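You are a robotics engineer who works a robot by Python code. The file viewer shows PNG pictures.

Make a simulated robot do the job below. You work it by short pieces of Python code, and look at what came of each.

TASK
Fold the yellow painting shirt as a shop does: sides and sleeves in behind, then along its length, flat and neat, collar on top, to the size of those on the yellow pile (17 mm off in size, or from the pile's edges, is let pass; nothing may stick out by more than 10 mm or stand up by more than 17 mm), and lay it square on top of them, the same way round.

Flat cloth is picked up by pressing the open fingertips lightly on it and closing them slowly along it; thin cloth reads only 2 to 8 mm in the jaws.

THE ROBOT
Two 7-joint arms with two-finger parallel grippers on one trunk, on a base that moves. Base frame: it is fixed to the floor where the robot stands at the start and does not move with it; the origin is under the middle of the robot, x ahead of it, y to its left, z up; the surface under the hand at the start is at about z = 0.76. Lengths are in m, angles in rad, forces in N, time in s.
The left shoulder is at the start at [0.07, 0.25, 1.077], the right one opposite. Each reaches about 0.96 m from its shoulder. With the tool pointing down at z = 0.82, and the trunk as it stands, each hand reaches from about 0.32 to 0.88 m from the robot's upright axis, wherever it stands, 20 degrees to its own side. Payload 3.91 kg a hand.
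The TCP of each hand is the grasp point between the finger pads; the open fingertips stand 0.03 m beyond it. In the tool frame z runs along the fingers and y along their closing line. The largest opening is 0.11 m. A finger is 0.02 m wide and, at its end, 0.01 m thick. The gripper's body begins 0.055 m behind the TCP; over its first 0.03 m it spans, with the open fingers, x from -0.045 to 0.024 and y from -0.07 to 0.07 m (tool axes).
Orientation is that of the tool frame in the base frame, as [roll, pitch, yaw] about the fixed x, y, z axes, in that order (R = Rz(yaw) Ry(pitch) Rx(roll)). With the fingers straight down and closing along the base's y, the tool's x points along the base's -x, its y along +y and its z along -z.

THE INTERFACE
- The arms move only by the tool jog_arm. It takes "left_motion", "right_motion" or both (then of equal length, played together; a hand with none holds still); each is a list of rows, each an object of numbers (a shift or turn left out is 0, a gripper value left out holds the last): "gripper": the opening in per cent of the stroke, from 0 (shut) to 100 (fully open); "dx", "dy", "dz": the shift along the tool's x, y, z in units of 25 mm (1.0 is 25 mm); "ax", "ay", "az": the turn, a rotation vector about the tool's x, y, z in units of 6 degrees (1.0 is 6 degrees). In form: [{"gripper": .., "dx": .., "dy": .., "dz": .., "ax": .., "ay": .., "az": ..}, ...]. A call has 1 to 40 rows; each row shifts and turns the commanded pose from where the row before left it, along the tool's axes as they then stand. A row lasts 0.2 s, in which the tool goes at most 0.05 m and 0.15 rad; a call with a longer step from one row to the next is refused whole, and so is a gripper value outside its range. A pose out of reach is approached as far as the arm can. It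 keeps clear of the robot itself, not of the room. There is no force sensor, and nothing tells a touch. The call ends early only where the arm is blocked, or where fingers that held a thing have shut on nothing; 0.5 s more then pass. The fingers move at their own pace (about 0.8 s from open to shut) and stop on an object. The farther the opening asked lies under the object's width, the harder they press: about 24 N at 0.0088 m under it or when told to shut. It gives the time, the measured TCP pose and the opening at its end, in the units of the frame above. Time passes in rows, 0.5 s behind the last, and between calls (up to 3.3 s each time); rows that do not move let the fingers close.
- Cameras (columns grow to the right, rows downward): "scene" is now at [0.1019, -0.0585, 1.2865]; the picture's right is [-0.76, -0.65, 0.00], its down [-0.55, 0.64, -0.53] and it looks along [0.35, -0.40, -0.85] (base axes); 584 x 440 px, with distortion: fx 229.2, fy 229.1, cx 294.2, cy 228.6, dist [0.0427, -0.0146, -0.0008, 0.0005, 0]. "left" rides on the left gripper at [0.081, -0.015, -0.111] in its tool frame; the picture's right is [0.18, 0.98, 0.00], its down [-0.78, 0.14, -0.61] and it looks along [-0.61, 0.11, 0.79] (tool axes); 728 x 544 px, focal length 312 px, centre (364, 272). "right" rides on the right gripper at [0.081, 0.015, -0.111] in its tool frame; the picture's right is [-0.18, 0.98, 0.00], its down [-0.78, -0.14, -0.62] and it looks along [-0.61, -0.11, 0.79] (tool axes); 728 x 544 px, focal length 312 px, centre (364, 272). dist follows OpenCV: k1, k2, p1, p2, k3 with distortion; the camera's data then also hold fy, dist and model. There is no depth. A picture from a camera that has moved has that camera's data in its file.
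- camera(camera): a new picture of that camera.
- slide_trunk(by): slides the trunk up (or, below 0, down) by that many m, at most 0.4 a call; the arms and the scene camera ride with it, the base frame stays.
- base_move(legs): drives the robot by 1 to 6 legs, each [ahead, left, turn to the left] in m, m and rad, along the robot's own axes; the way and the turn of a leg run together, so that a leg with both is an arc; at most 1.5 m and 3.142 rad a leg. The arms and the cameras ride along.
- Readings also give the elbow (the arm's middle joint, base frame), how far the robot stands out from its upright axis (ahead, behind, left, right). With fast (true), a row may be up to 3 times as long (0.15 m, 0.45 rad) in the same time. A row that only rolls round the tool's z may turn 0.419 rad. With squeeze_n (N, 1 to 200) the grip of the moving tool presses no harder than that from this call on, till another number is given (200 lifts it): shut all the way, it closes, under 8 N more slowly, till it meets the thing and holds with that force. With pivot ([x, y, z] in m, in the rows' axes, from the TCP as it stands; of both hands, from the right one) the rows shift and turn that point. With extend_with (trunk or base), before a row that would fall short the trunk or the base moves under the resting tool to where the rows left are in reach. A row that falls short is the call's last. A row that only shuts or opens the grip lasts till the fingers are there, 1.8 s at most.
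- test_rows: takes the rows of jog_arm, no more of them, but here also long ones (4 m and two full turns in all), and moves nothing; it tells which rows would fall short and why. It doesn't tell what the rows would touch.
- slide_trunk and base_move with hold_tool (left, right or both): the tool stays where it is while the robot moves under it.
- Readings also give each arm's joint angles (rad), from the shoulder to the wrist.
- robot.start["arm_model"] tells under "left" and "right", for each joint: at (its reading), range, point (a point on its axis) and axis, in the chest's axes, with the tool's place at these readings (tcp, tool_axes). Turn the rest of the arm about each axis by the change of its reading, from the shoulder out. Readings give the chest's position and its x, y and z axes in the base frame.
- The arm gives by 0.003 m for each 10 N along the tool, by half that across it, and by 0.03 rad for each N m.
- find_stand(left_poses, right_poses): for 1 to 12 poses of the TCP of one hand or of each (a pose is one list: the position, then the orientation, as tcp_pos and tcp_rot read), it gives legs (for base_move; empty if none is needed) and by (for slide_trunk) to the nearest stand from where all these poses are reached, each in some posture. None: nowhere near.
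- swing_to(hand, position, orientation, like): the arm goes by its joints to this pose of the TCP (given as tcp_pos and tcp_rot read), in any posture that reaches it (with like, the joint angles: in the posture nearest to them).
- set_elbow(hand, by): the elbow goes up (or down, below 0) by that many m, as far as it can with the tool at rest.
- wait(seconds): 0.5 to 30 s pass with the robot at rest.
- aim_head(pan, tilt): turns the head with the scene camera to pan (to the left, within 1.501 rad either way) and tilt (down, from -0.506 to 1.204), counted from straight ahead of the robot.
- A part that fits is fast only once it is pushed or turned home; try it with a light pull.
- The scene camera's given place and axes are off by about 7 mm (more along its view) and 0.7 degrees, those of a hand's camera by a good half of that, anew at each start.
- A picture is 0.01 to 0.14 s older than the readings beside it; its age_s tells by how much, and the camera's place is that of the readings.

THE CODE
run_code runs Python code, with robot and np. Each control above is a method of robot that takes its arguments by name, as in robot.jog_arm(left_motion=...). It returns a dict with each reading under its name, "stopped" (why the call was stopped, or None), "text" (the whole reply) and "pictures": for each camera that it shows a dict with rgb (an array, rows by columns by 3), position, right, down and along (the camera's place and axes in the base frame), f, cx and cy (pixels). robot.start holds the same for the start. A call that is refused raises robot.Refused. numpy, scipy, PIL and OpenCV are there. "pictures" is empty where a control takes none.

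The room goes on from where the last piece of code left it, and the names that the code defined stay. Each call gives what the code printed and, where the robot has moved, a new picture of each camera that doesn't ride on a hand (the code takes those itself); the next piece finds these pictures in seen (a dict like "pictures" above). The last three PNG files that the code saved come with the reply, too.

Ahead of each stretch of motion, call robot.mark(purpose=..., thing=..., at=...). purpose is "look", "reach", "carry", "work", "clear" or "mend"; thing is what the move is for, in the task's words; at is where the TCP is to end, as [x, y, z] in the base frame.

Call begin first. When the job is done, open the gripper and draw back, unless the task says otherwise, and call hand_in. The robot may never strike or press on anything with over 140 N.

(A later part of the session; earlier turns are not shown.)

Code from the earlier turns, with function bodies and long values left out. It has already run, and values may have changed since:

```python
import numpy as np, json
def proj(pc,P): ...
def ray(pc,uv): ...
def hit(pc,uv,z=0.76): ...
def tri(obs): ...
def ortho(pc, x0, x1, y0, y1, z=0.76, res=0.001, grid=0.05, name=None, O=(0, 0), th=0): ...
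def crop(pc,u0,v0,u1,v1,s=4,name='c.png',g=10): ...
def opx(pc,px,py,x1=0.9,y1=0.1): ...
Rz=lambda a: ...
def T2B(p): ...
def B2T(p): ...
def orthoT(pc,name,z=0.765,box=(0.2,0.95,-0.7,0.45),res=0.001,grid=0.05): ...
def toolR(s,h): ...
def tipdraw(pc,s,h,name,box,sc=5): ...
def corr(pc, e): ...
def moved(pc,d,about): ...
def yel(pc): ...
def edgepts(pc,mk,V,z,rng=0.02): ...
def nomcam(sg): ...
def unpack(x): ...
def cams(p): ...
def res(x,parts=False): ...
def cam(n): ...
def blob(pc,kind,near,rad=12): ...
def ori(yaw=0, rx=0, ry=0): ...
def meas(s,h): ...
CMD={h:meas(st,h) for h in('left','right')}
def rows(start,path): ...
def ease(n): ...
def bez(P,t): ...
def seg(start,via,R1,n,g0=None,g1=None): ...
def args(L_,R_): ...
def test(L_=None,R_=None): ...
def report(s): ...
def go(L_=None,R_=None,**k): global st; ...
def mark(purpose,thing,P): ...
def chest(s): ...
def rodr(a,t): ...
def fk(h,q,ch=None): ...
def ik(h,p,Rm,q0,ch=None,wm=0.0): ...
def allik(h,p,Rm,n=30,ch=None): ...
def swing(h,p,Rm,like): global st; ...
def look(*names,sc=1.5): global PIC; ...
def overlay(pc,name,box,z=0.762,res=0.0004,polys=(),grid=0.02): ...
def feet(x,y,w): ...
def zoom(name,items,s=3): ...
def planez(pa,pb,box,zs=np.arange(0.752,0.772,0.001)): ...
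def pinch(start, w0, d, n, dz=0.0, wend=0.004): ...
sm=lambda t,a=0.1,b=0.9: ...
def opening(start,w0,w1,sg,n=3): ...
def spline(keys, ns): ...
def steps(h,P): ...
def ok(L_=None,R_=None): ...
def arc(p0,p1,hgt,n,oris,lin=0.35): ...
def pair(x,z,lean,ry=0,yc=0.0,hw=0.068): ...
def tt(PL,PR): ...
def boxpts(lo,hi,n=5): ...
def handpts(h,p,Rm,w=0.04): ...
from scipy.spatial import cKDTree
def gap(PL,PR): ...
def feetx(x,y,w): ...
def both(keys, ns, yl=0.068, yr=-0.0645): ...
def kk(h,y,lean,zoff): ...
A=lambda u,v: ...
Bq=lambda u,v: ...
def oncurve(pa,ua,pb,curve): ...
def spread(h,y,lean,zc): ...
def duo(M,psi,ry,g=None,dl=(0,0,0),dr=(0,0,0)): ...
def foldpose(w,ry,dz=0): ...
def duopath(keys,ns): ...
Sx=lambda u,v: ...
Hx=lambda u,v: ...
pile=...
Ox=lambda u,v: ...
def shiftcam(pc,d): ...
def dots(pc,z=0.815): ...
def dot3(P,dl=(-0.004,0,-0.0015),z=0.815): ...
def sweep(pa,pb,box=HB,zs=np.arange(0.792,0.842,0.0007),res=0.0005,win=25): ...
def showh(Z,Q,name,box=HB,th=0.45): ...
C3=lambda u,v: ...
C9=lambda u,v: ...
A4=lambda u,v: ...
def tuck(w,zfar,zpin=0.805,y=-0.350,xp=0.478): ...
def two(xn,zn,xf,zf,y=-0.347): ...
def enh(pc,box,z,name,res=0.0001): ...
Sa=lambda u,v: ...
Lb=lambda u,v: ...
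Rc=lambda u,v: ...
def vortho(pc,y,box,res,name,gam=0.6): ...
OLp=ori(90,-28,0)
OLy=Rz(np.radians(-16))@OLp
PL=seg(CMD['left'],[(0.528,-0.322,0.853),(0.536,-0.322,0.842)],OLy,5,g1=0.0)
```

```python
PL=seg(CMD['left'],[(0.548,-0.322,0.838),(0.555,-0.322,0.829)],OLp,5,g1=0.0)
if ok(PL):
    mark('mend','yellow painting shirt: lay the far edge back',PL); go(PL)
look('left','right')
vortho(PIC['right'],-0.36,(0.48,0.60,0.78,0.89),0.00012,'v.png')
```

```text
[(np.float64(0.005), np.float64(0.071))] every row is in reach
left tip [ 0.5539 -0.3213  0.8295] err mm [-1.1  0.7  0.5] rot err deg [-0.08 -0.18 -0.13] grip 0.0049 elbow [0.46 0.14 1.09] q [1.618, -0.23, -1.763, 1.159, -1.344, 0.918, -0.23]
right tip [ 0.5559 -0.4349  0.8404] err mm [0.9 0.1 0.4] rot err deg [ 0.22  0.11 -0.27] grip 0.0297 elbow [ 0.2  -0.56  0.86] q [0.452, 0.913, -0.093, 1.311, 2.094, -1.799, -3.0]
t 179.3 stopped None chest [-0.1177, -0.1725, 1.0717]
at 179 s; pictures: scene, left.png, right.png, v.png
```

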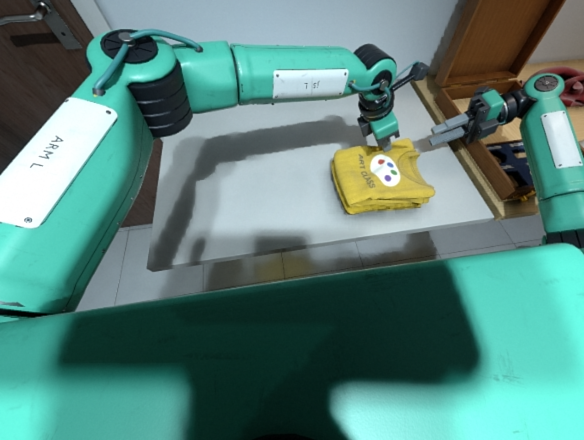

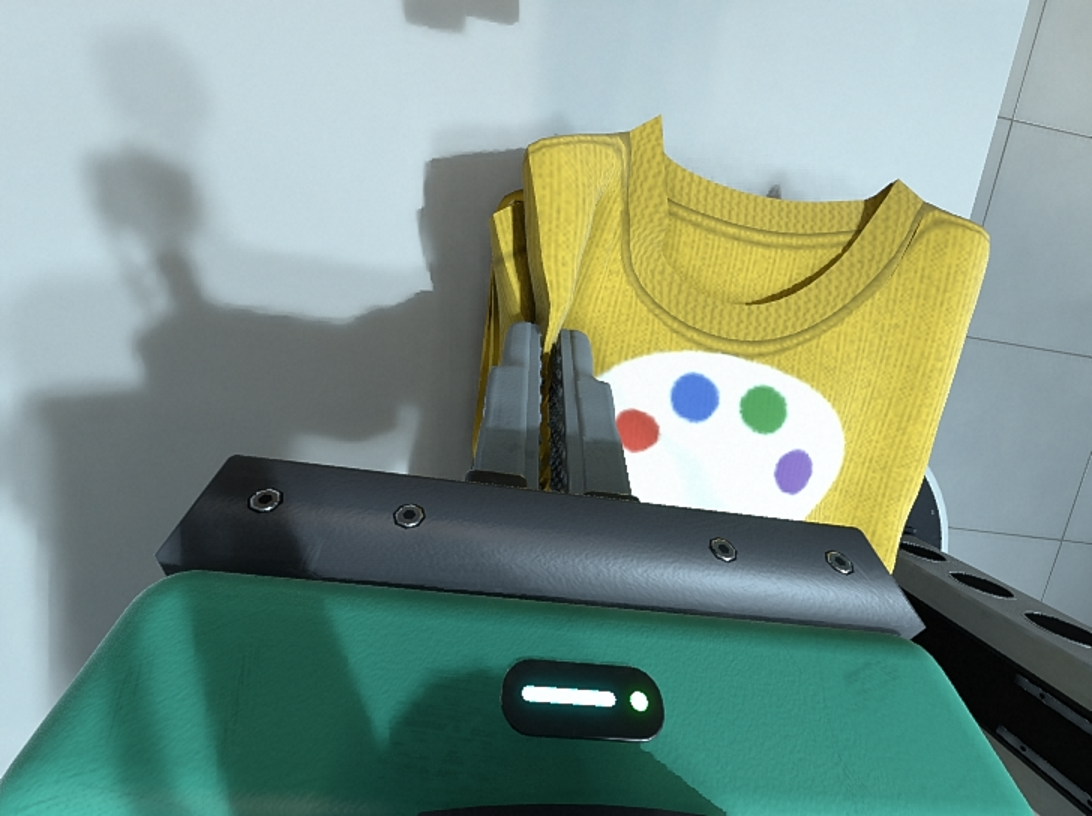

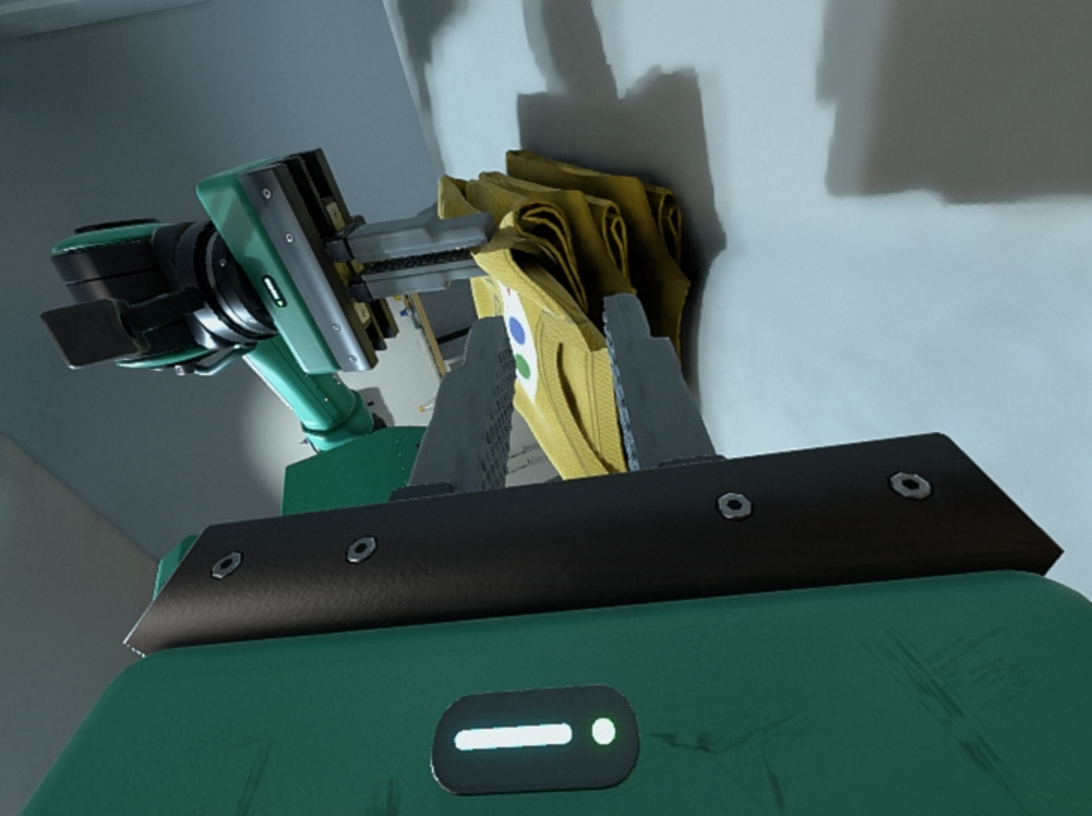

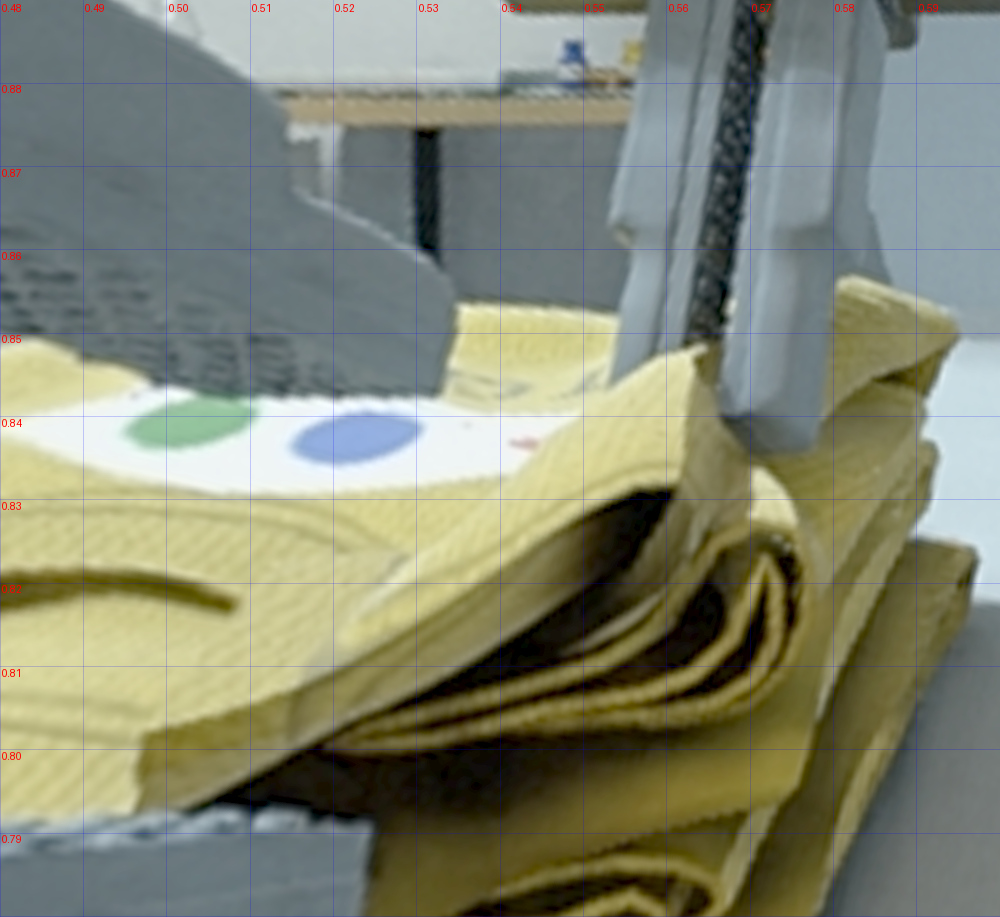

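```python
q=np.array([0.555,-0.322,0.827])
PL=[(q,OLp,0.0),(q,OLp,0.014),(q+[-0.002,0,0.001],OLp,0.024),(q+[-0.003,0,0.004],OLp,0.03)]
PL+=seg((PL[-1][0],OLp),[(0.552,-0.322,0.84),(0.555,-0.325,0.852)],OLp,3,g1=0.03)
if ok(PL):
    mark('mend','yellow painting shirt: let go of the far edge',PL); go(PL)
look('left')
vortho(PIC['right'],-0.36,(0.48,0.60,0.78,0.89),0.00012,'v.png')
overlay(PIC['left'],'o.png',(0.36,0.61,-0.42,-0.26),z=0.82,res=0.00025,polys=pile,grid=0.01)
```

```text
[(np.float64(0.009), np.float64(0.0))] every row is in reach
left tip [ 0.5545 -0.3238  0.853 ] err mm [-0.5  1.2  1. ] rot err deg [ 0.1  -0.08 -0.18] grip 0.0301 elbow [0.46 0.14 1.1 ] q [1.646, -0.234, -1.737, 1.152, -1.323, 0.953, -0.232]
right tip [ 0.5558 -0.4349  0.8404] err mm [0.8 0.1 0.4] rot err deg [ 0.1   0.11 -0.27] grip 0.0297 elbow [ 0.2  -0.56  0.86] q [0.452, 0.913, -0.093, 1.311, 2.094, -1.799, -3.0]
t 181.5 stopped None chest [-0.1177, -0.1724, 1.0717]
at 182 s; pictures: scene, left.png, v.png, o.png
```

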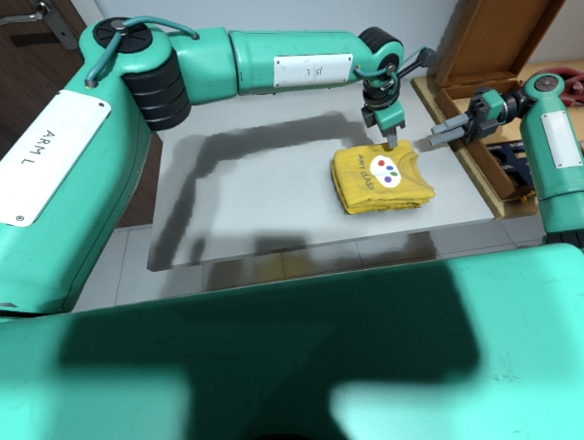

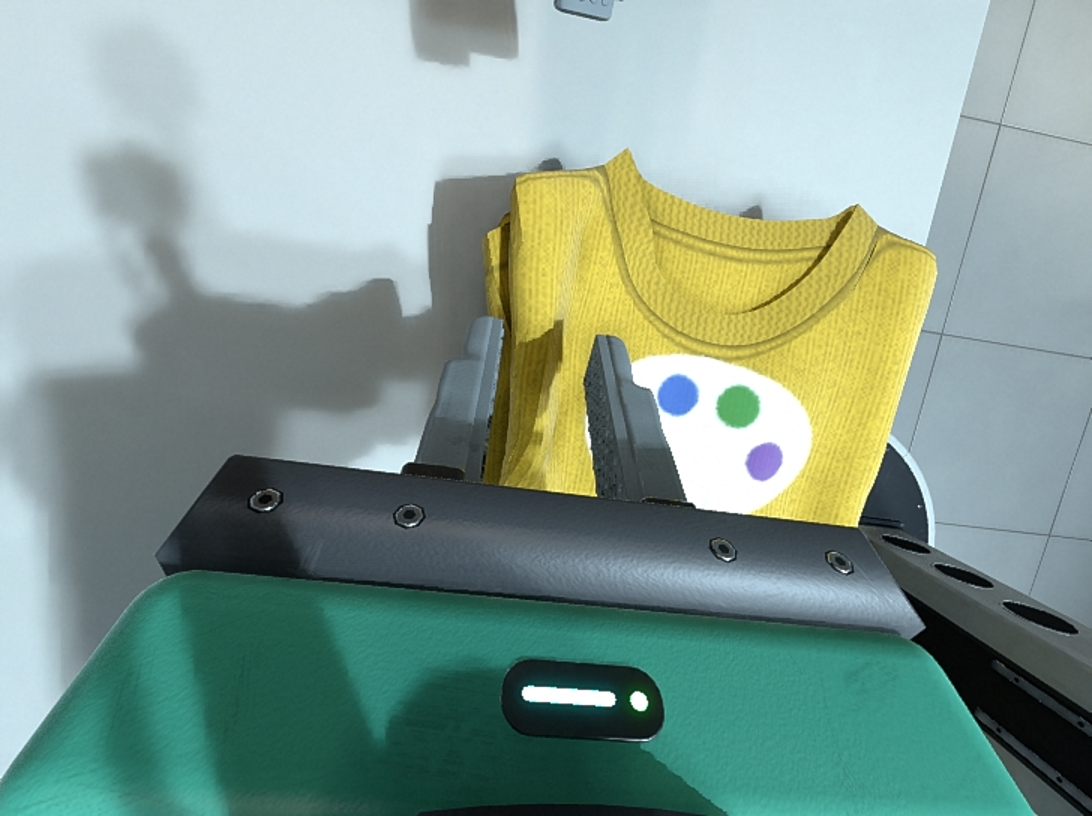

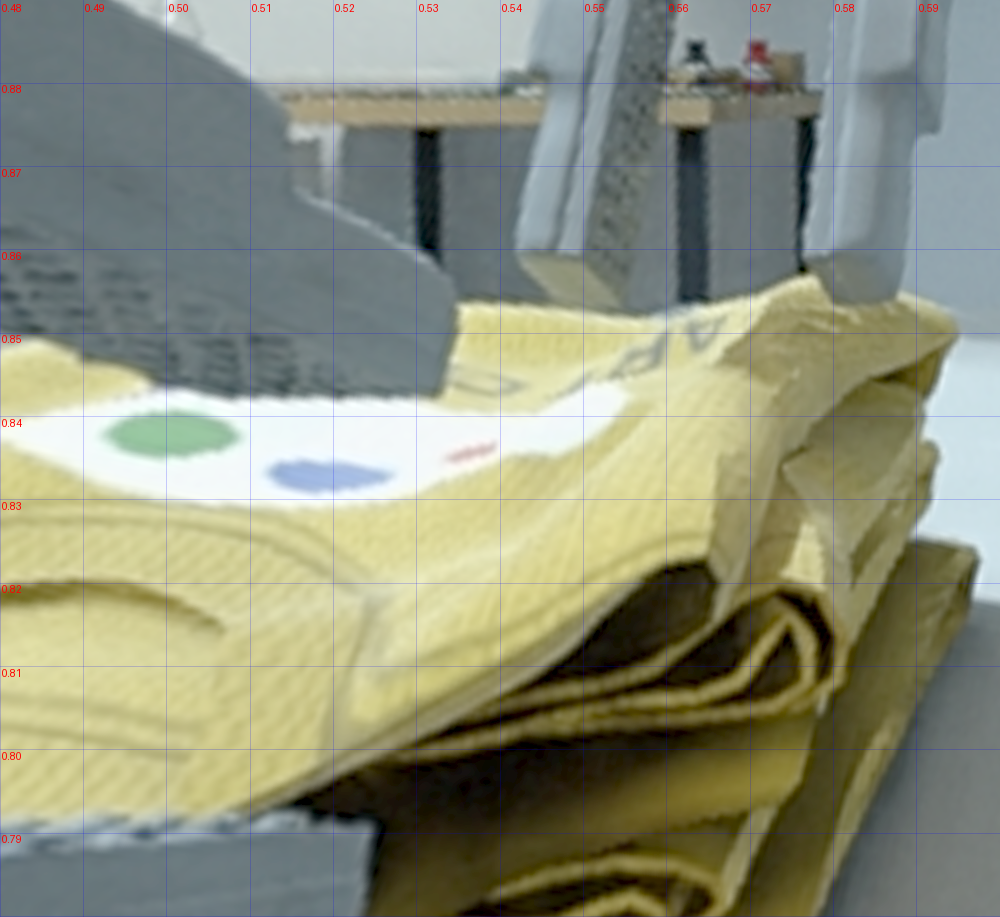

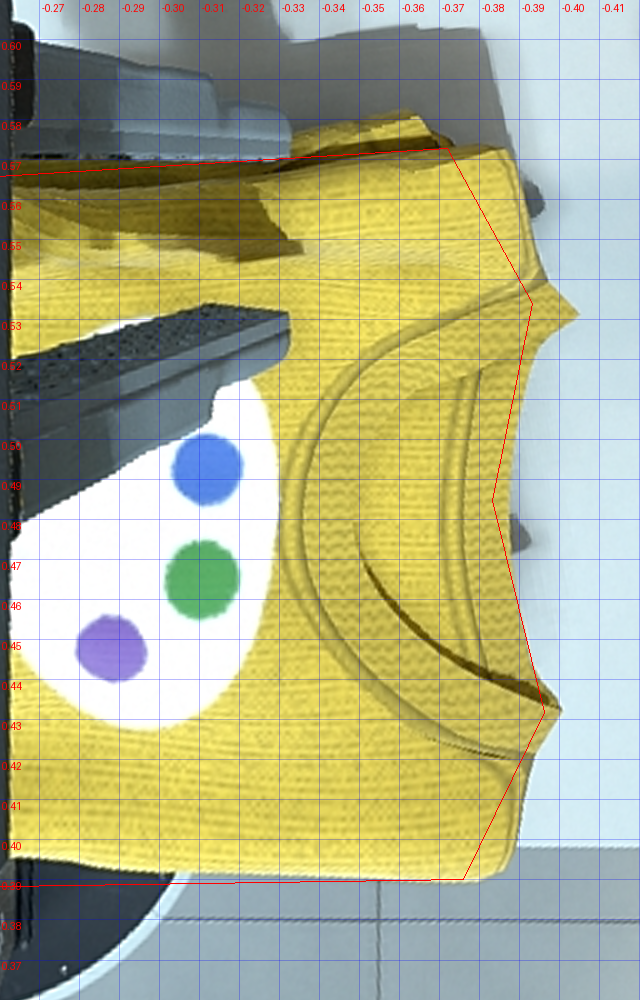

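```python
vortho(PIC['right'],-0.384,(0.51,0.60,0.79,0.86),0.0001,'v.png')
OR_=ori(180,68,0)
for p in [(0.558,-0.374,0.824),(0.53,-0.374,0.865),(0.485,-0.372,0.875)]:
    for yw in (180,172,165):
        print(p,yw,end=' '); ok(None,seg(CMD['right'],[p],ori(yw,68,0),6))
print(gap([((0.548,-0.35,0.812),OLp),((0.52,-0.35,0.825),OLp)],[((0.485,-0.372,0.875),OR_)]*2), gap([CMD['left']],[((0.558,-0.374,0.824),OR_)]))
```

```text
(0.558, -0.374, 0.824) 180 [(np.float64(0.013), np.float64(0.0))] every row is in reach
(0.558, -0.374, 0.824) 172 [(np.float64(0.013), np.float64(0.029))] every row is in reach
(0.558, -0.374, 0.824) 165 [(np.float64(0.013), np.float64(0.055))] every row is in reach
(0.53, -0.374, 0.865) 180 [(np.float64(0.015), np.float64(0.0))] every row is in reach
(0.53, -0.374, 0.865) 172 [(np.float64(0.015), np.float64(0.029))] every row is in reach
(0.53, -0.374, 0.865) 165 [(np.float64(0.015), np.float64(0.055))] every row is in reach
(0.485, -0.372, 0.875) 180 [(np.float64(0.021), np.float64(0.0))] every row is in reach
(0.485, -0.372, 0.875) 172 [(np.float64(0.021), np.float64(0.029))] every row is in reach
(0.485, -0.372, 0.875) 165 [(np.float64(0.021), np.float64(0.055))] every row is in reach
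0.021 0.026
at 182 s; pictures: scene, v.png
```

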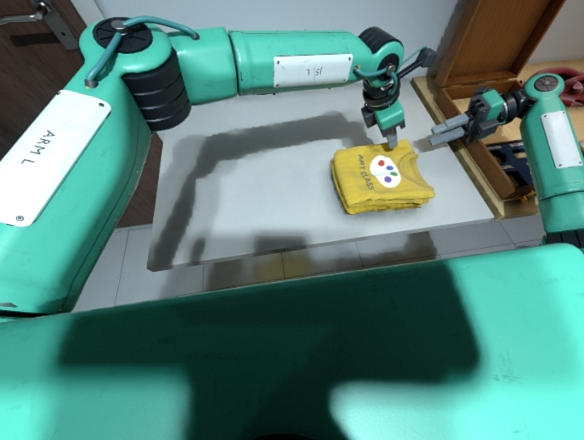

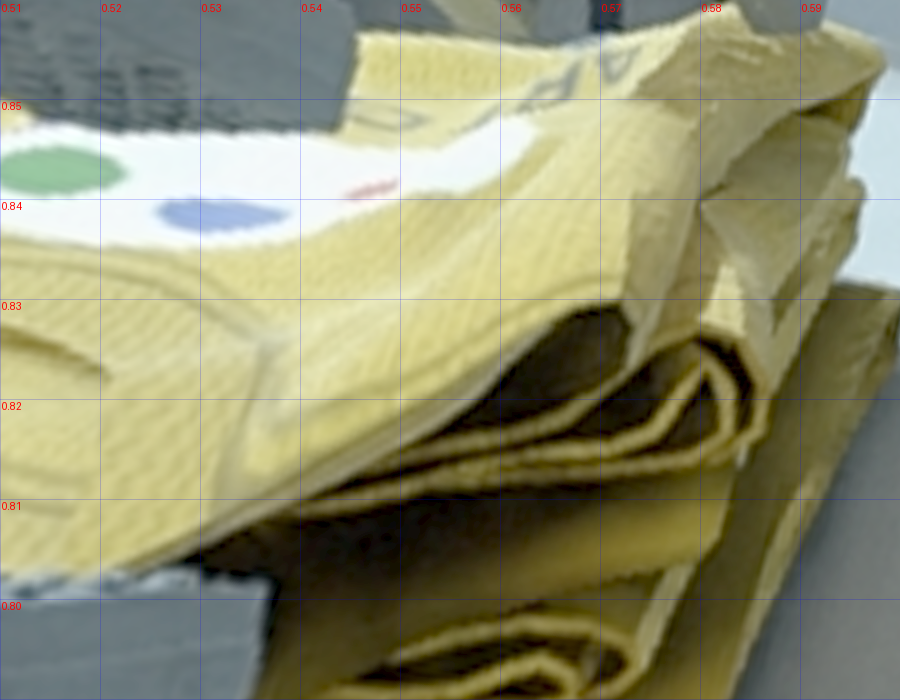

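```python
OR_=ori(178,68,0)
PR=seg(CMD['right'],[(0.56,-0.41,0.826),(0.56,-0.39,0.8235),(0.56,-0.374,0.8235)],OR_,5,g1=0.026)
PL=seg(CMD['left'],[(0.575,-0.33,0.862),(0.592,-0.338,0.858)],OLp,5,g1=0.03)
print(gap(PL,PR))
if ok(PL,PR):
    mark('mend','yellow painting shirt: far shoulder',PR); go(PL,PR)
look('left','right')
vortho(PIC['right'],-0.38,(0.51,0.60,0.79,0.86),0.0001,'v.png')
```

```text
0.012
[(np.float64(0.01), np.float64(0.0)), (np.float64(0.016), np.float64(0.009))] every row is in reach
left tip [ 0.5911 -0.3366  0.8586] err mm [-0.9  1.4  0.6] rot err deg [ 0.1   0.03 -0.24] grip 0.0301 elbow [0.45 0.11 1.09] q [1.618, -0.3, -1.7, 0.951, -1.281, 1.018, -0.375]
right tip [ 0.5603 -0.3736  0.8243] err mm [0.3 0.4 0.8] rot err deg [0.23 0.15 0.07] grip 0.0259 elbow [ 0.2  -0.54  0.84] q [0.415, 0.848, -0.113, 1.429, 2.053, -1.7, -2.904]
t 182.9 stopped None chest [-0.1176, -0.1725, 1.0717]
at 183 s; pictures: scene, left.png, right.png, v.png
```

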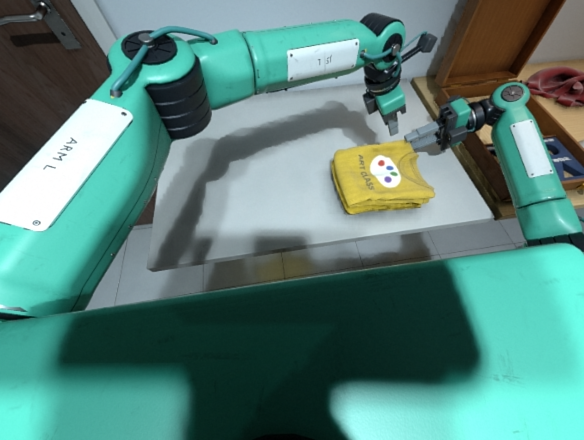

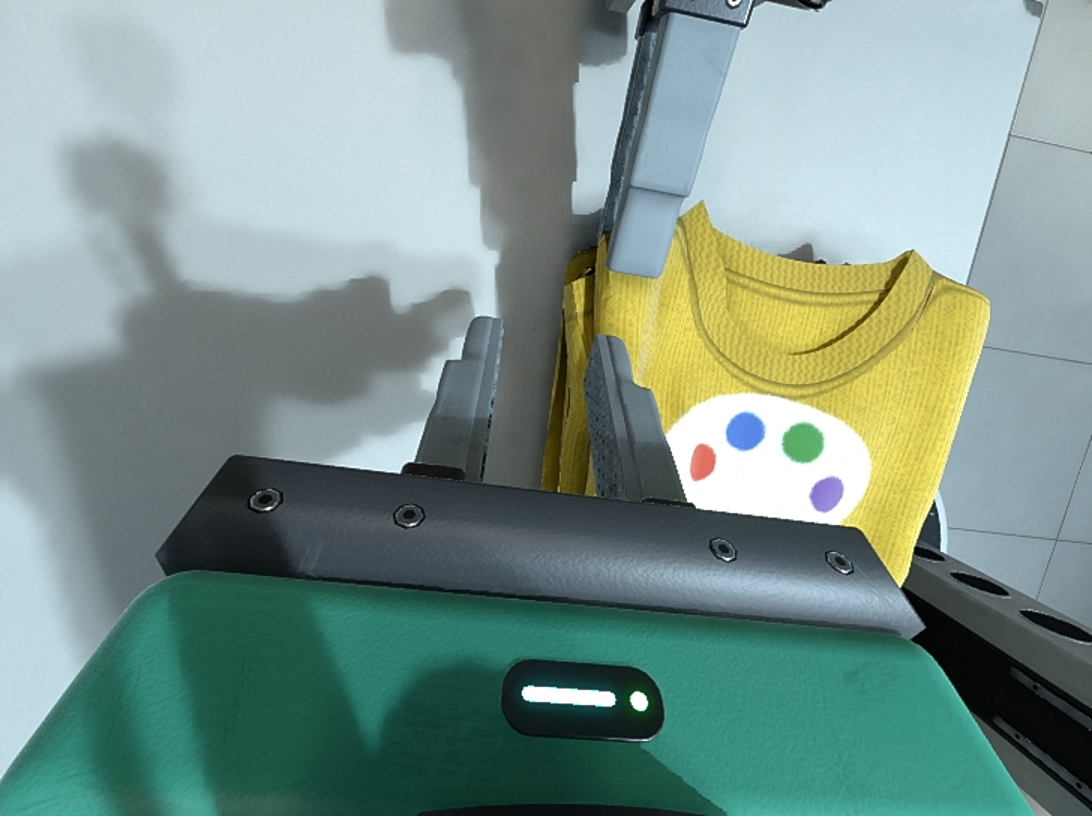

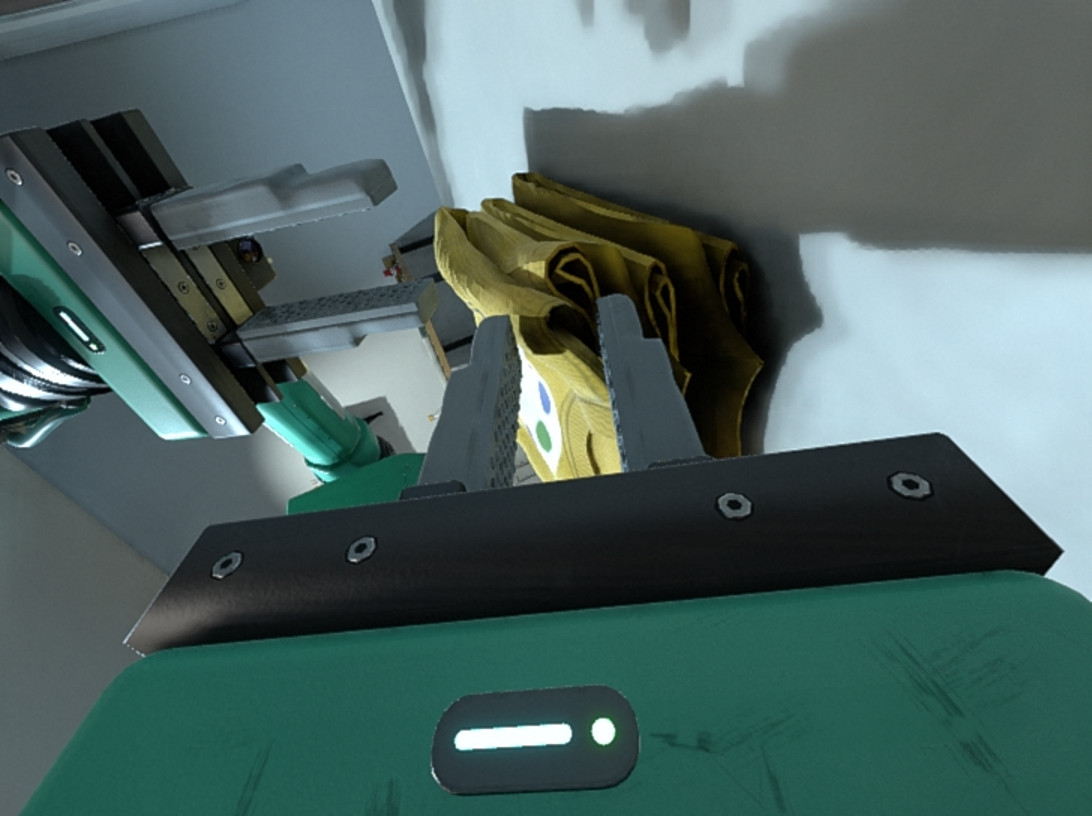

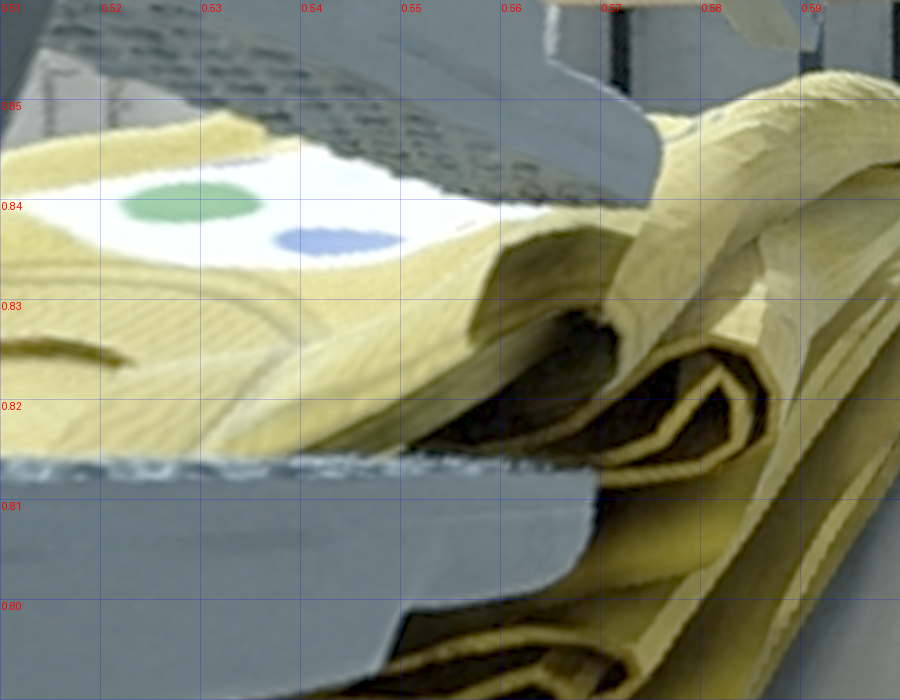

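```python
q=np.array([0.56,-0.3735,0.826])
PR=[(q,OR_,0.016),(q,OR_,0.006),(q,OR_,0.0)]
PR+=seg((q,OR_),[(0.558,-0.373,0.855),(0.535,-0.371,0.882),(0.507,-0.370,0.888)],OR_,7,g1=0.0)
print(gap([CMD['left']]*len(PR),PR))
if ok(None,PR):
    mark('mend','yellow painting shirt: hold the far shoulder back',PR); go(None,PR)
look('left','right')
vortho(PIC['right'],-0.36,(0.47,0.60,0.78,0.90),0.00013,'v.png')
```

```text
0.012
[(np.float64(0.016), np.float64(0.0))] every row is in reach
left tip [ 0.591  -0.3366  0.8586] err mm [-1.   1.4  0.6] rot err deg [ 0.1  -0.08 -0.18] grip 0.0301 elbow [0.45 0.11 1.09] q [1.618, -0.3, -1.7, 0.951, -1.281, 1.018, -0.374]
right tip [ 0.5074 -0.3704  0.8877] err mm [ 0.4 -0.4 -0.3] rot err deg [-0.11  0.32  0.08] grip 0.0024 elbow [ 0.15 -0.57  0.86] q [0.284, 0.958, 0.023, 1.66, 2.168, -1.662, -2.758]
t 186.5 stopped None chest [-0.1179, -0.1724, 1.071]
at 187 s; pictures: scene, left.png, right.png, v.png
```

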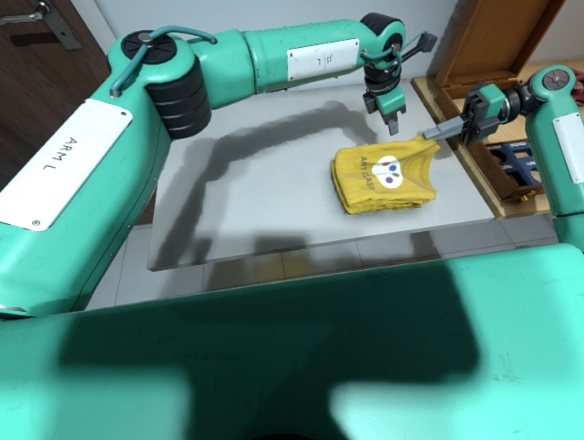

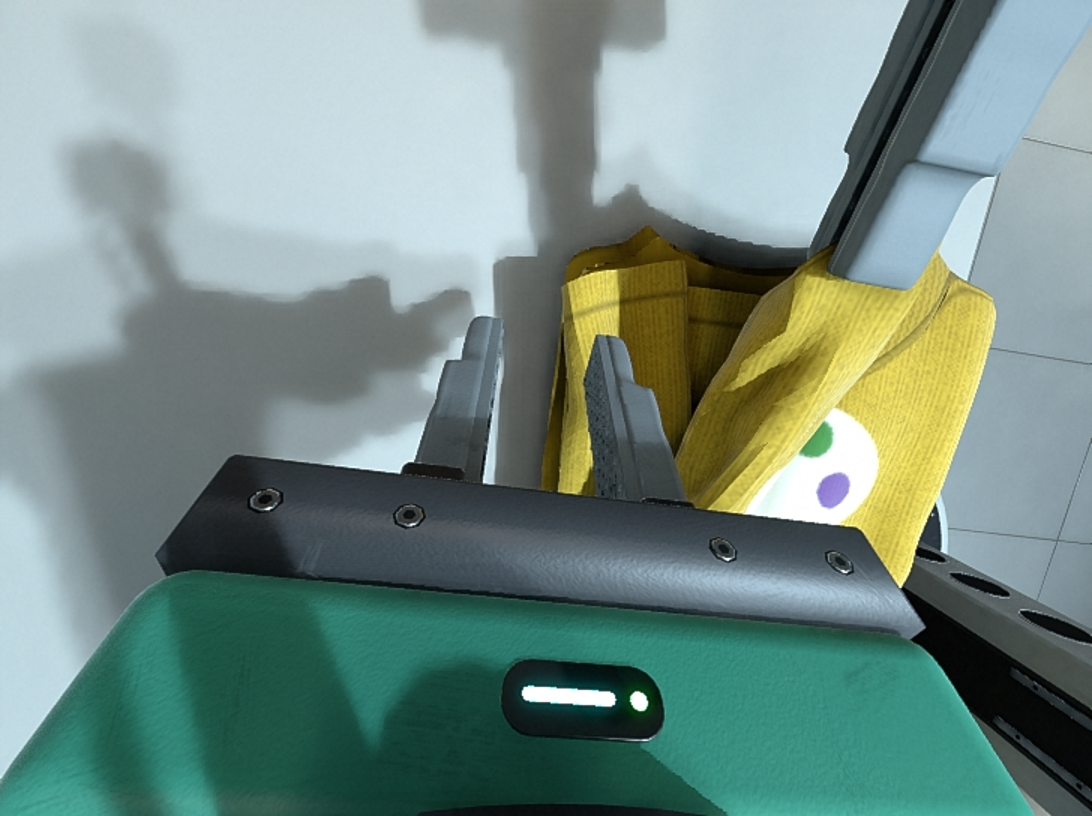

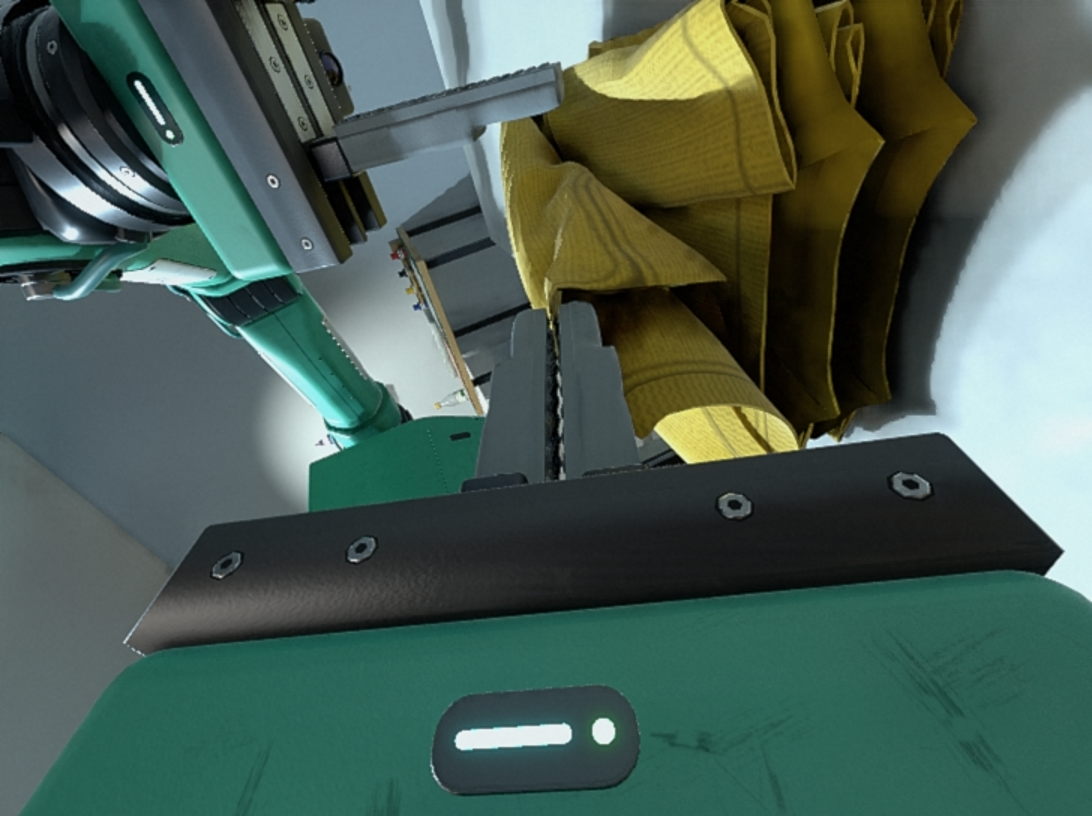

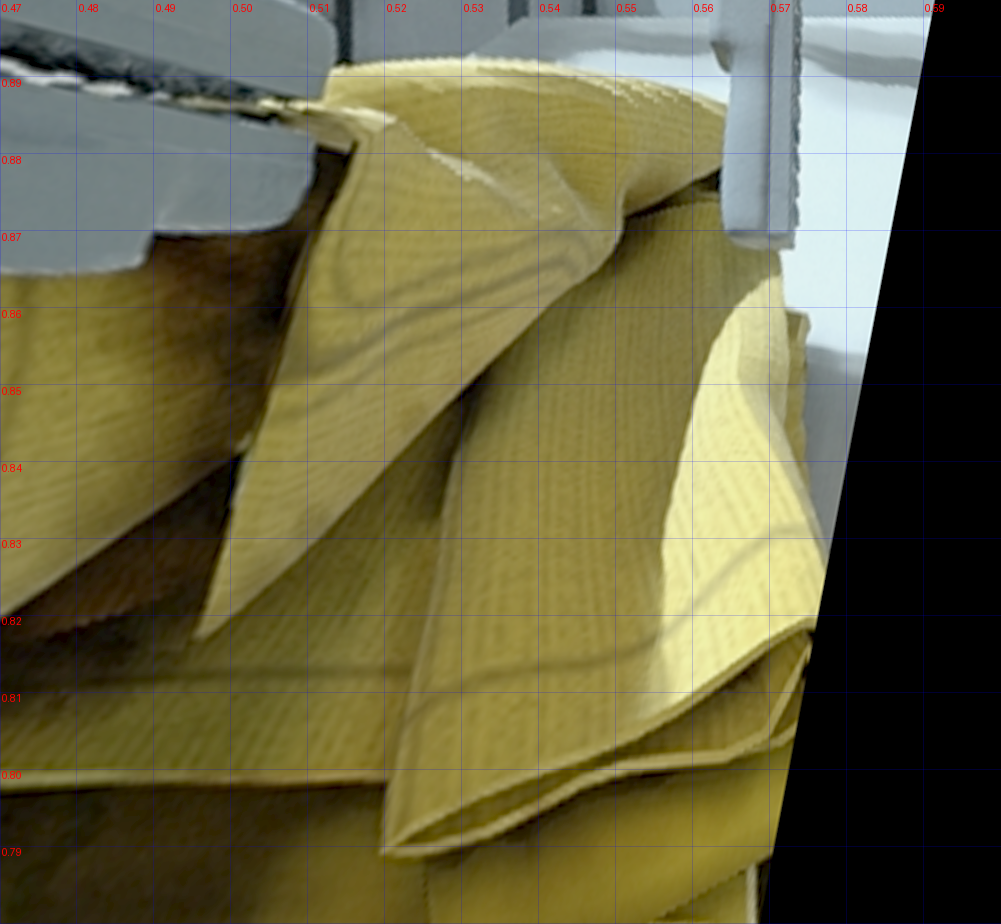

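```python
overlay(PIC['left'],'o.png',(0.46,0.61,-0.41,-0.25),z=0.806,res=0.00018,polys=pile,grid=0.01)
overlay(PIC['right'],'o2.png',(0.46,0.61,-0.41,-0.25),z=0.806,res=0.00018,polys=pile,grid=0.01)
```

```text
at 187 s; pictures: o.png, o2.png
```

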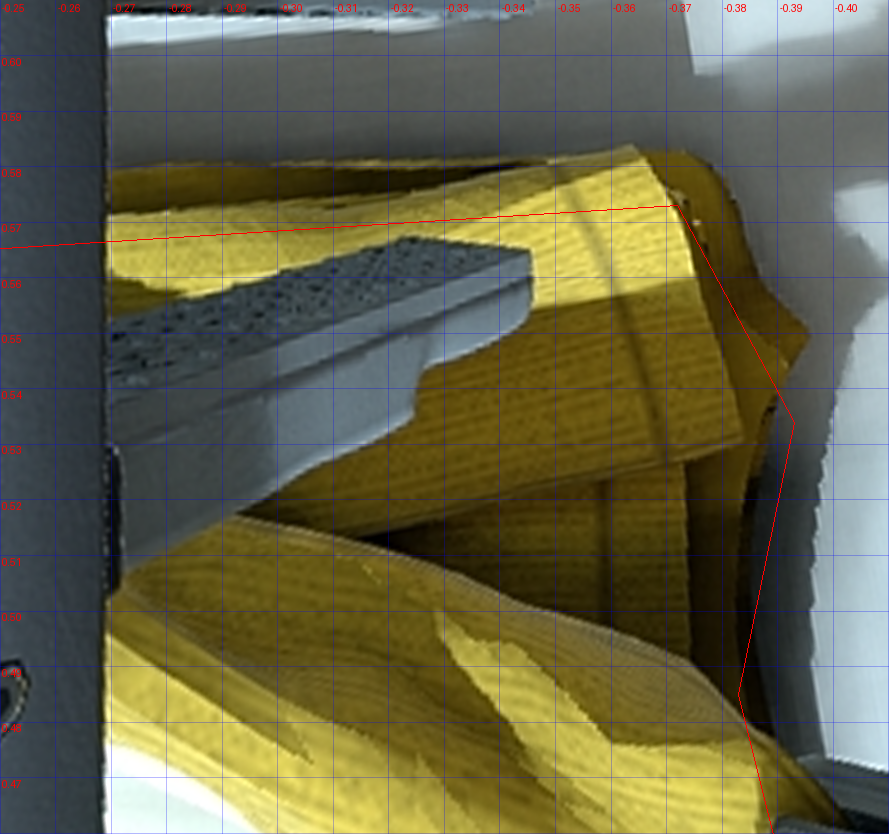

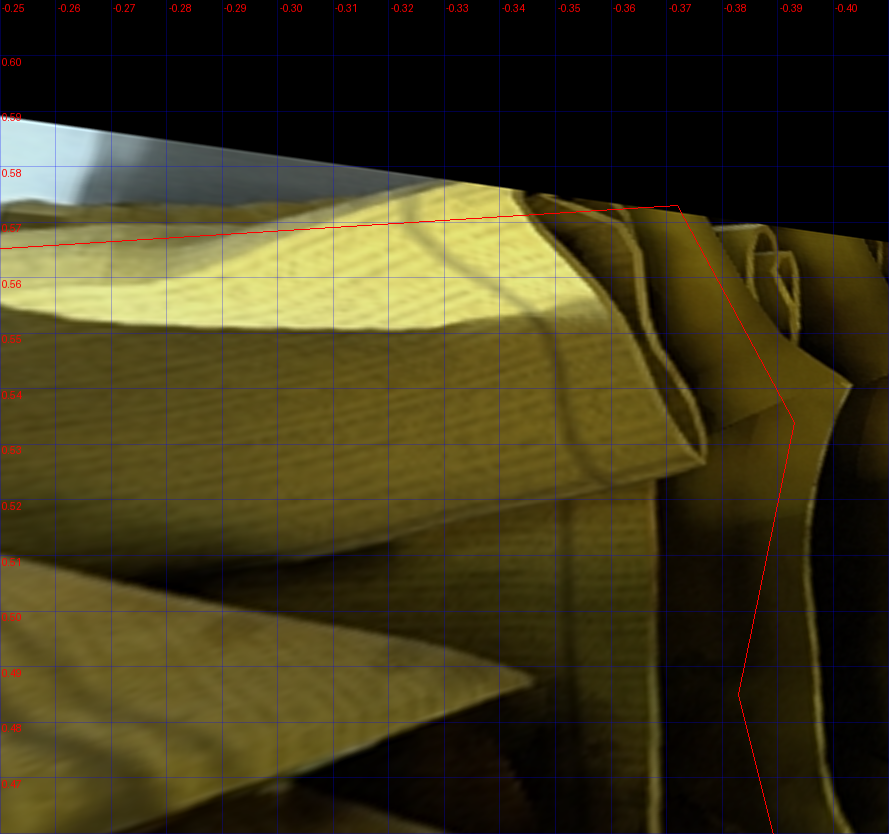

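```python
def lowc(Rm,hw=0.0095):
    C=np.array([[a*0.01,b*hw,0] for a in(-1,1) for b in(-1,1)])@Rm.T
    return C[np.argmin(C[:,2])]
for rx in(-12,-18,-24):
  for ry in(20,28):
    O=ori(90,rx,ry); c=lowc(O)
    a=np.array([0.545,-0.364,0.806])-c; b=np.array([0.518,-0.358,0.806])-c
    P=seg(CMD['left'],[a+[0.015,0,0.03],a],O,6,g1=0.0); P+=seg((a,O),[b],O,4,g1=0.0)
    print(rx,ry,c.round(4),[gap(P,[((xr,-0.370,0.888),OR_)]*len(P)) for xr in(0.507,0.495)],end=' '); ok(P)
```

```text
-12 20 [ 0.0082  0.0098 -0.0052] [np.float64(0.001), np.float64(0.001)] [(np.float64(0.017), np.float64(0.093))] left hand would fall short: row 3, 4, 5, 6 (row 3: joint 2 at its end (1 is at the shoulder); short by 0.017 m and 0.087 rad; no clear posture reaches the last pose from here; it does with the base 0.0 m ahead and -0.1 to the left; it does with the tool turned by [-0.436, -0.227, 0.192] rad about the base axes; with extend_with the robot looks for a place from which the rows are in reach)
-12 28 [ 0.0074  0.0098 -0.0063] [np.float64(0.001), np.float64(0.003)] [(np.float64(0.017), np.float64(0.117))] left hand would fall short: row 2, 3, 4, 5, 6 (row 2: joint 2 at its end (1 is at the shoulder); short by 0.004 m and 0.017 rad; no clear posture reaches the last pose from here; it does with the base 0.0 m ahead and -0.1 to the left; it does with the tool turned by [-0.401, -0.227, 0.244] rad about the base axes; with extend_with the robot looks for a place from which the rows are in reach)
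-18 20 [ 0.0079  0.0095 -0.0062] [np.float64(0.003), np.float64(0.004)] [(np.float64(0.017), np.float64(0.081))] left hand would fall short: row 3, 4, 5, 6 (row 3: joint 2 at its end (1 is at the shoulder); short by 0.013 m and 0.07 rad; no clear posture reaches the last pose from here; it does with the base 0.0 m ahead and -0.1 to the left; it does with the tool turned by [-0.209, -0.105, 0.122] rad about the base axes; with extend_with the robot looks for a place from which the rows are in reach)
-18 28 [ 0.0069  0.0095 -0.0072] [np.float64(0.002), np.float64(0.005)] [(np.float64(0.016), np.float64(0.108))] left hand would fall short: row 3, 4, 5, 6 (row 3: joint 2 at its end (1 is at the shoulder); short by 0.017 m and 0.105 rad; no clear posture reaches the last pose from here; it does with the base 0.0 m ahead and -0.1 to the left; it does with the tool turned by [-0.384, -0.227, 0.279] rad about the base axes; with extend_with the robot looks for a place from which the rows are in reach)
-24 20 [ 0.0075  0.0091 -0.0071] [np.float64(0.002), np.float64(0.002)] [(np.float64(0.016), np.float64(0.074))] left hand would fall short: row 4, 5, 6 (row 4: joint 2 at its end (1 is at the shoulder); short by 0.014 m and 0.07 rad; no clear posture reaches the last pose from here; it does with the base 0.1 m ahead and 0.0 to the left; it does with the tool turned by [-0.052, -0.244, 0.105] rad about the base axes; with extend_with the robot looks for a place from which the rows are in reach)
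-24 28 [ 0.0065  0.0091 -0.0081] [np.float64(0.001), np.float64(0.004)] [(np.float64(0.016), np.float64(0.103))] left hand would fall short: row 3, 4, 5, 6 (row 3: joint 2 at its end (1 is at the shoulder); short by 0.009 m and 0.052 rad; no clear posture reaches the last pose from here; it does with the base 0.1 m ahead and 0.0 to the left; it does with the tool turned by [-0.175, -0.105, 0.157] rad about the base axes; with extend_with the robot looks for a place from which the rows are in reach)
at 187 s; pictures: scene
```

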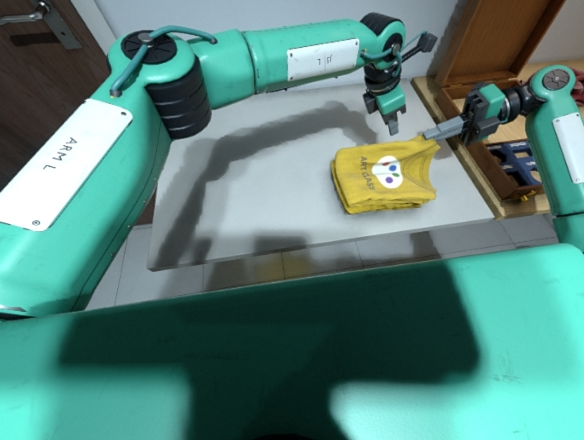

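```python
def near(a,b):
    A=handpts('left',a[0],a[1],0.004); B=handpts('right',b[0],b[1],0.004); d,i=cKDTree(A).query(B); j=d.argmin()
    return round(float(d[j]),3),((A[i[j]]-a[0])@a[1]).round(3),((B[j]-b[0])@b[1]).round(3)
for rx,ry in((-28,0),(-28,10),(-34,8),(-34,15)):
    O=ori(90,rx,ry); c=lowc(O)
    a=np.array([0.545,-0.360,0.806])-c; b=np.array([0.518,-0.355,0.806])-c
    P=seg(CMD['left'],[a+[0.015,0,0.03],a],O,6,g1=0.0); P+=seg((a,O),[b],O,4,g1=0.0)
    print(rx,ry,c.round(4),'reach' if 'every row' in robot.test_rows(**args(P,None))['text'] else 'SHORT')
    for pr in[(0.507,-0.37,0.888),(0.485,-0.375,0.88),(0.475,-0.375,0.87)]:
        print('   ',pr,near(P[5],(np.array(pr),OR_)),near(P[-1],(np.array(pr),OR_)))
```

```text
-28 0 [ 0.0095  0.0088 -0.0047] reach
    (0.507, -0.37, 0.888) (0.011, array([ 0.03 ,  0.03 , -0.085]), array([ 0.   , -0.011, -0.   ])) (0.014, array([ 0.03 , -0.01 , -0.085]), array([ 0.01 , -0.022, -0.   ]))
    (0.485, -0.375, 0.88) (0.011, array([ 0.03 ,  0.05 , -0.085]), array([ 0.   , -0.022, -0.   ])) (0.016, array([ 0.03 ,  0.03 , -0.085]), array([-0.005, -0.022, -0.   ]))
    (0.475, -0.375, 0.87) (0.014, array([ 0.03 ,  0.07 , -0.085]), array([-0.01 , -0.022, -0.   ])) (0.019, array([ 0.03 ,  0.03 , -0.085]), array([ 0.   , -0.022, -0.   ]))
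-28 10 [ 0.0085  0.0088 -0.0063] reach
    (0.507, -0.37, 0.888) (0.006, array([ 0.03 ,  0.05 , -0.085]), array([-0.005, -0.022, -0.   ])) (0.012, array([ 0.03 ,  0.03 , -0.085]), array([-0.01 , -0.022, -0.   ]))
    (0.485, -0.375, 0.88) (0.016, array([ 0.03 ,  0.05 , -0.085]), array([ 0.01 , -0.022, -0.   ])) (0.017, array([ 0.03 ,  0.03 , -0.085]), array([ 0.01 , -0.022, -0.   ]))
    (0.475, -0.375, 0.87) (0.025, array([ 0.03 ,  0.07 , -0.085]), array([ 0.005, -0.022, -0.   ])) (0.024, array([ 0.01 ,  0.022, -0.021]), array([0.01 , 0.022, 0.   ]))
-34 8 [ 0.0086  0.0083 -0.0069] reach
    (0.507, -0.37, 0.888) (0.016, array([ 0.03 ,  0.05 , -0.085]), array([-0.01 , -0.022, -0.   ])) (0.022, array([ 0.03 ,  0.03 , -0.085]), array([-0.01 , -0.022, -0.   ]))
    (0.485, -0.375, 0.88) (0.022, array([ 0.03 ,  0.05 , -0.085]), array([ 0.01 , -0.022, -0.   ])) (0.026, array([ 0.03 ,  0.03 , -0.085]), array([ 0.005, -0.022, -0.   ]))
    (0.475, -0.375, 0.87) (0.028, array([ 0.03 ,  0.07 , -0.085]), array([ 0.005, -0.022, -0.   ])) (0.027, array([ 0.01 ,  0.022, -0.021]), array([0.01 , 0.022, 0.   ]))
-34 15 [ 0.0077  0.0083 -0.0079] reach
    (0.507, -0.37, 0.888) (0.016, array([ 0.03 ,  0.05 , -0.085]), array([ 0.005, -0.022, -0.   ])) (0.021, array([ 0.03 ,  0.03 , -0.085]), array([-0.005, -0.022, -0.   ]))
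    (0.485, -0.375, 0.88) (0.027, array([ 0.03 ,  0.07 , -0.085]), array([ 0.005, -0.022, -0.   ])) (0.028, array([ 0.03 ,  0.03 , -0.085]), array([ 0.01 , -0.022, -0.   ]))
    (0.475, -0.375, 0.87) (0.034, array([ 0.03 ,  0.07 , -0.085]), array([ 0.01 , -0.022, -0.   ])) (0.027, array([ 0.01 ,  0.022, -0.021]), array([0.01 , 0.022, 0.   ]))
at 187 s; pictures: scene
```

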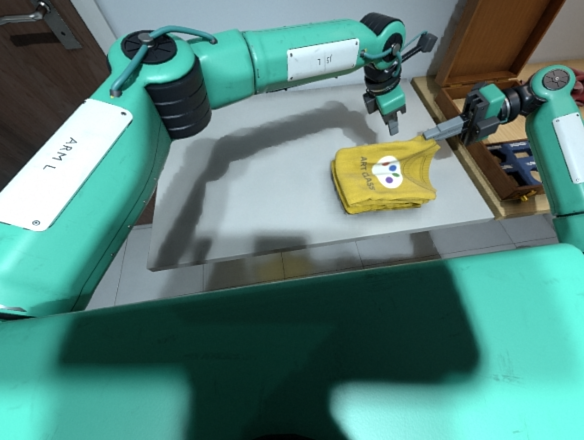

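```python
OLs=ori(90,-31,14); c=lowc(OLs)
a=np.array([0.545,-0.362,0.8065])-c
PL=seg(CMD['left'],[a+[0.03,0.004,0.035],a+[0.002,0,0.022],a],OLs,7,g1=0.0); PL+=[PL[-1]]
PR=seg(CMD['right'],[(0.487,-0.373,0.883)],OR_,4,g1=0.0); PR+=[PR[-1]]*4
print(gap(PL,PR))
if ok(PL,PR):
    mark('mend','yellow painting shirt: the hem\'s far flap',PL); go(PL,PR)
look('left','right')
overlay(PIC['left'],'o.png',(0.46,0.61,-0.41,-0.25),z=0.808,res=0.00018,polys=pile,grid=0.01)
```

```text
0.005
[(np.float64(0.015), np.float64(0.046)), (np.float64(0.006), np.float64(0.0))] every row is in reach
left tip [ 0.5361 -0.3694  0.8144] err mm [-0.9  1.2  0.6] rot err deg [ 0.11 -0.26 -0.14] grip 0.0 elbow [0.44 0.09 1.04] q [1.478, -0.365, -1.655, 0.867, -1.183, 1.045, -0.391]
right tip [ 0.4868 -0.373   0.883 ] err mm [-0.2  0.   0. ] rot err deg [-0.11  0.32  0.03] grip 0.0024 elbow [ 0.13 -0.58  0.86] q [0.188, 0.984, 0.08, 1.709, 2.192, -1.642, -2.775]
t 188.4 stopped None chest [-0.1181, -0.1723, 1.0716]
Traceback (most recent call last):
  File "code91", line 9, in <module>
    overlay(PIC['left'],'o.png',(0.46,0.61,-0.41,-0.25),z=0.808,res=0.00018,polys=pile,grid=0.01)
    ~~~~~~~^^^^^^^^^^^^^^^^^^^^^^^^^^^^^^^^^^^^^^^^^^^^^^^^^^^^^^^^^^^^^^^^^^^^^^^^^^^^^^^^^^^^^^
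  File "code13", line 3, in overlay
    orthoT(pc,name,z=z,box=box,res=res,grid=grid); I=Image.open(name); D=ImageDraw.Draw(I)
    ~~~~~~^^^^^^^^^^^^^^^^^^^^^^^^^^^^^^^^^^^^^^^
  File "code5", line 14, in orthoT
    return ortho(pc,*box,z=z,res=res,grid=grid,name=name,O=O,th=TH)
  File "code2", line 36, in ortho
    P=np.stack([O[0]+c*X-s*Y,O[1]+s*X+c*Y,np.full_like(X,z)],-1)
                ~~~~^~~~
ValueError: operands could not be broadcast together with shapes (3,) (834,889)
at 188 s; pictures: scene, left.png, right.png
```

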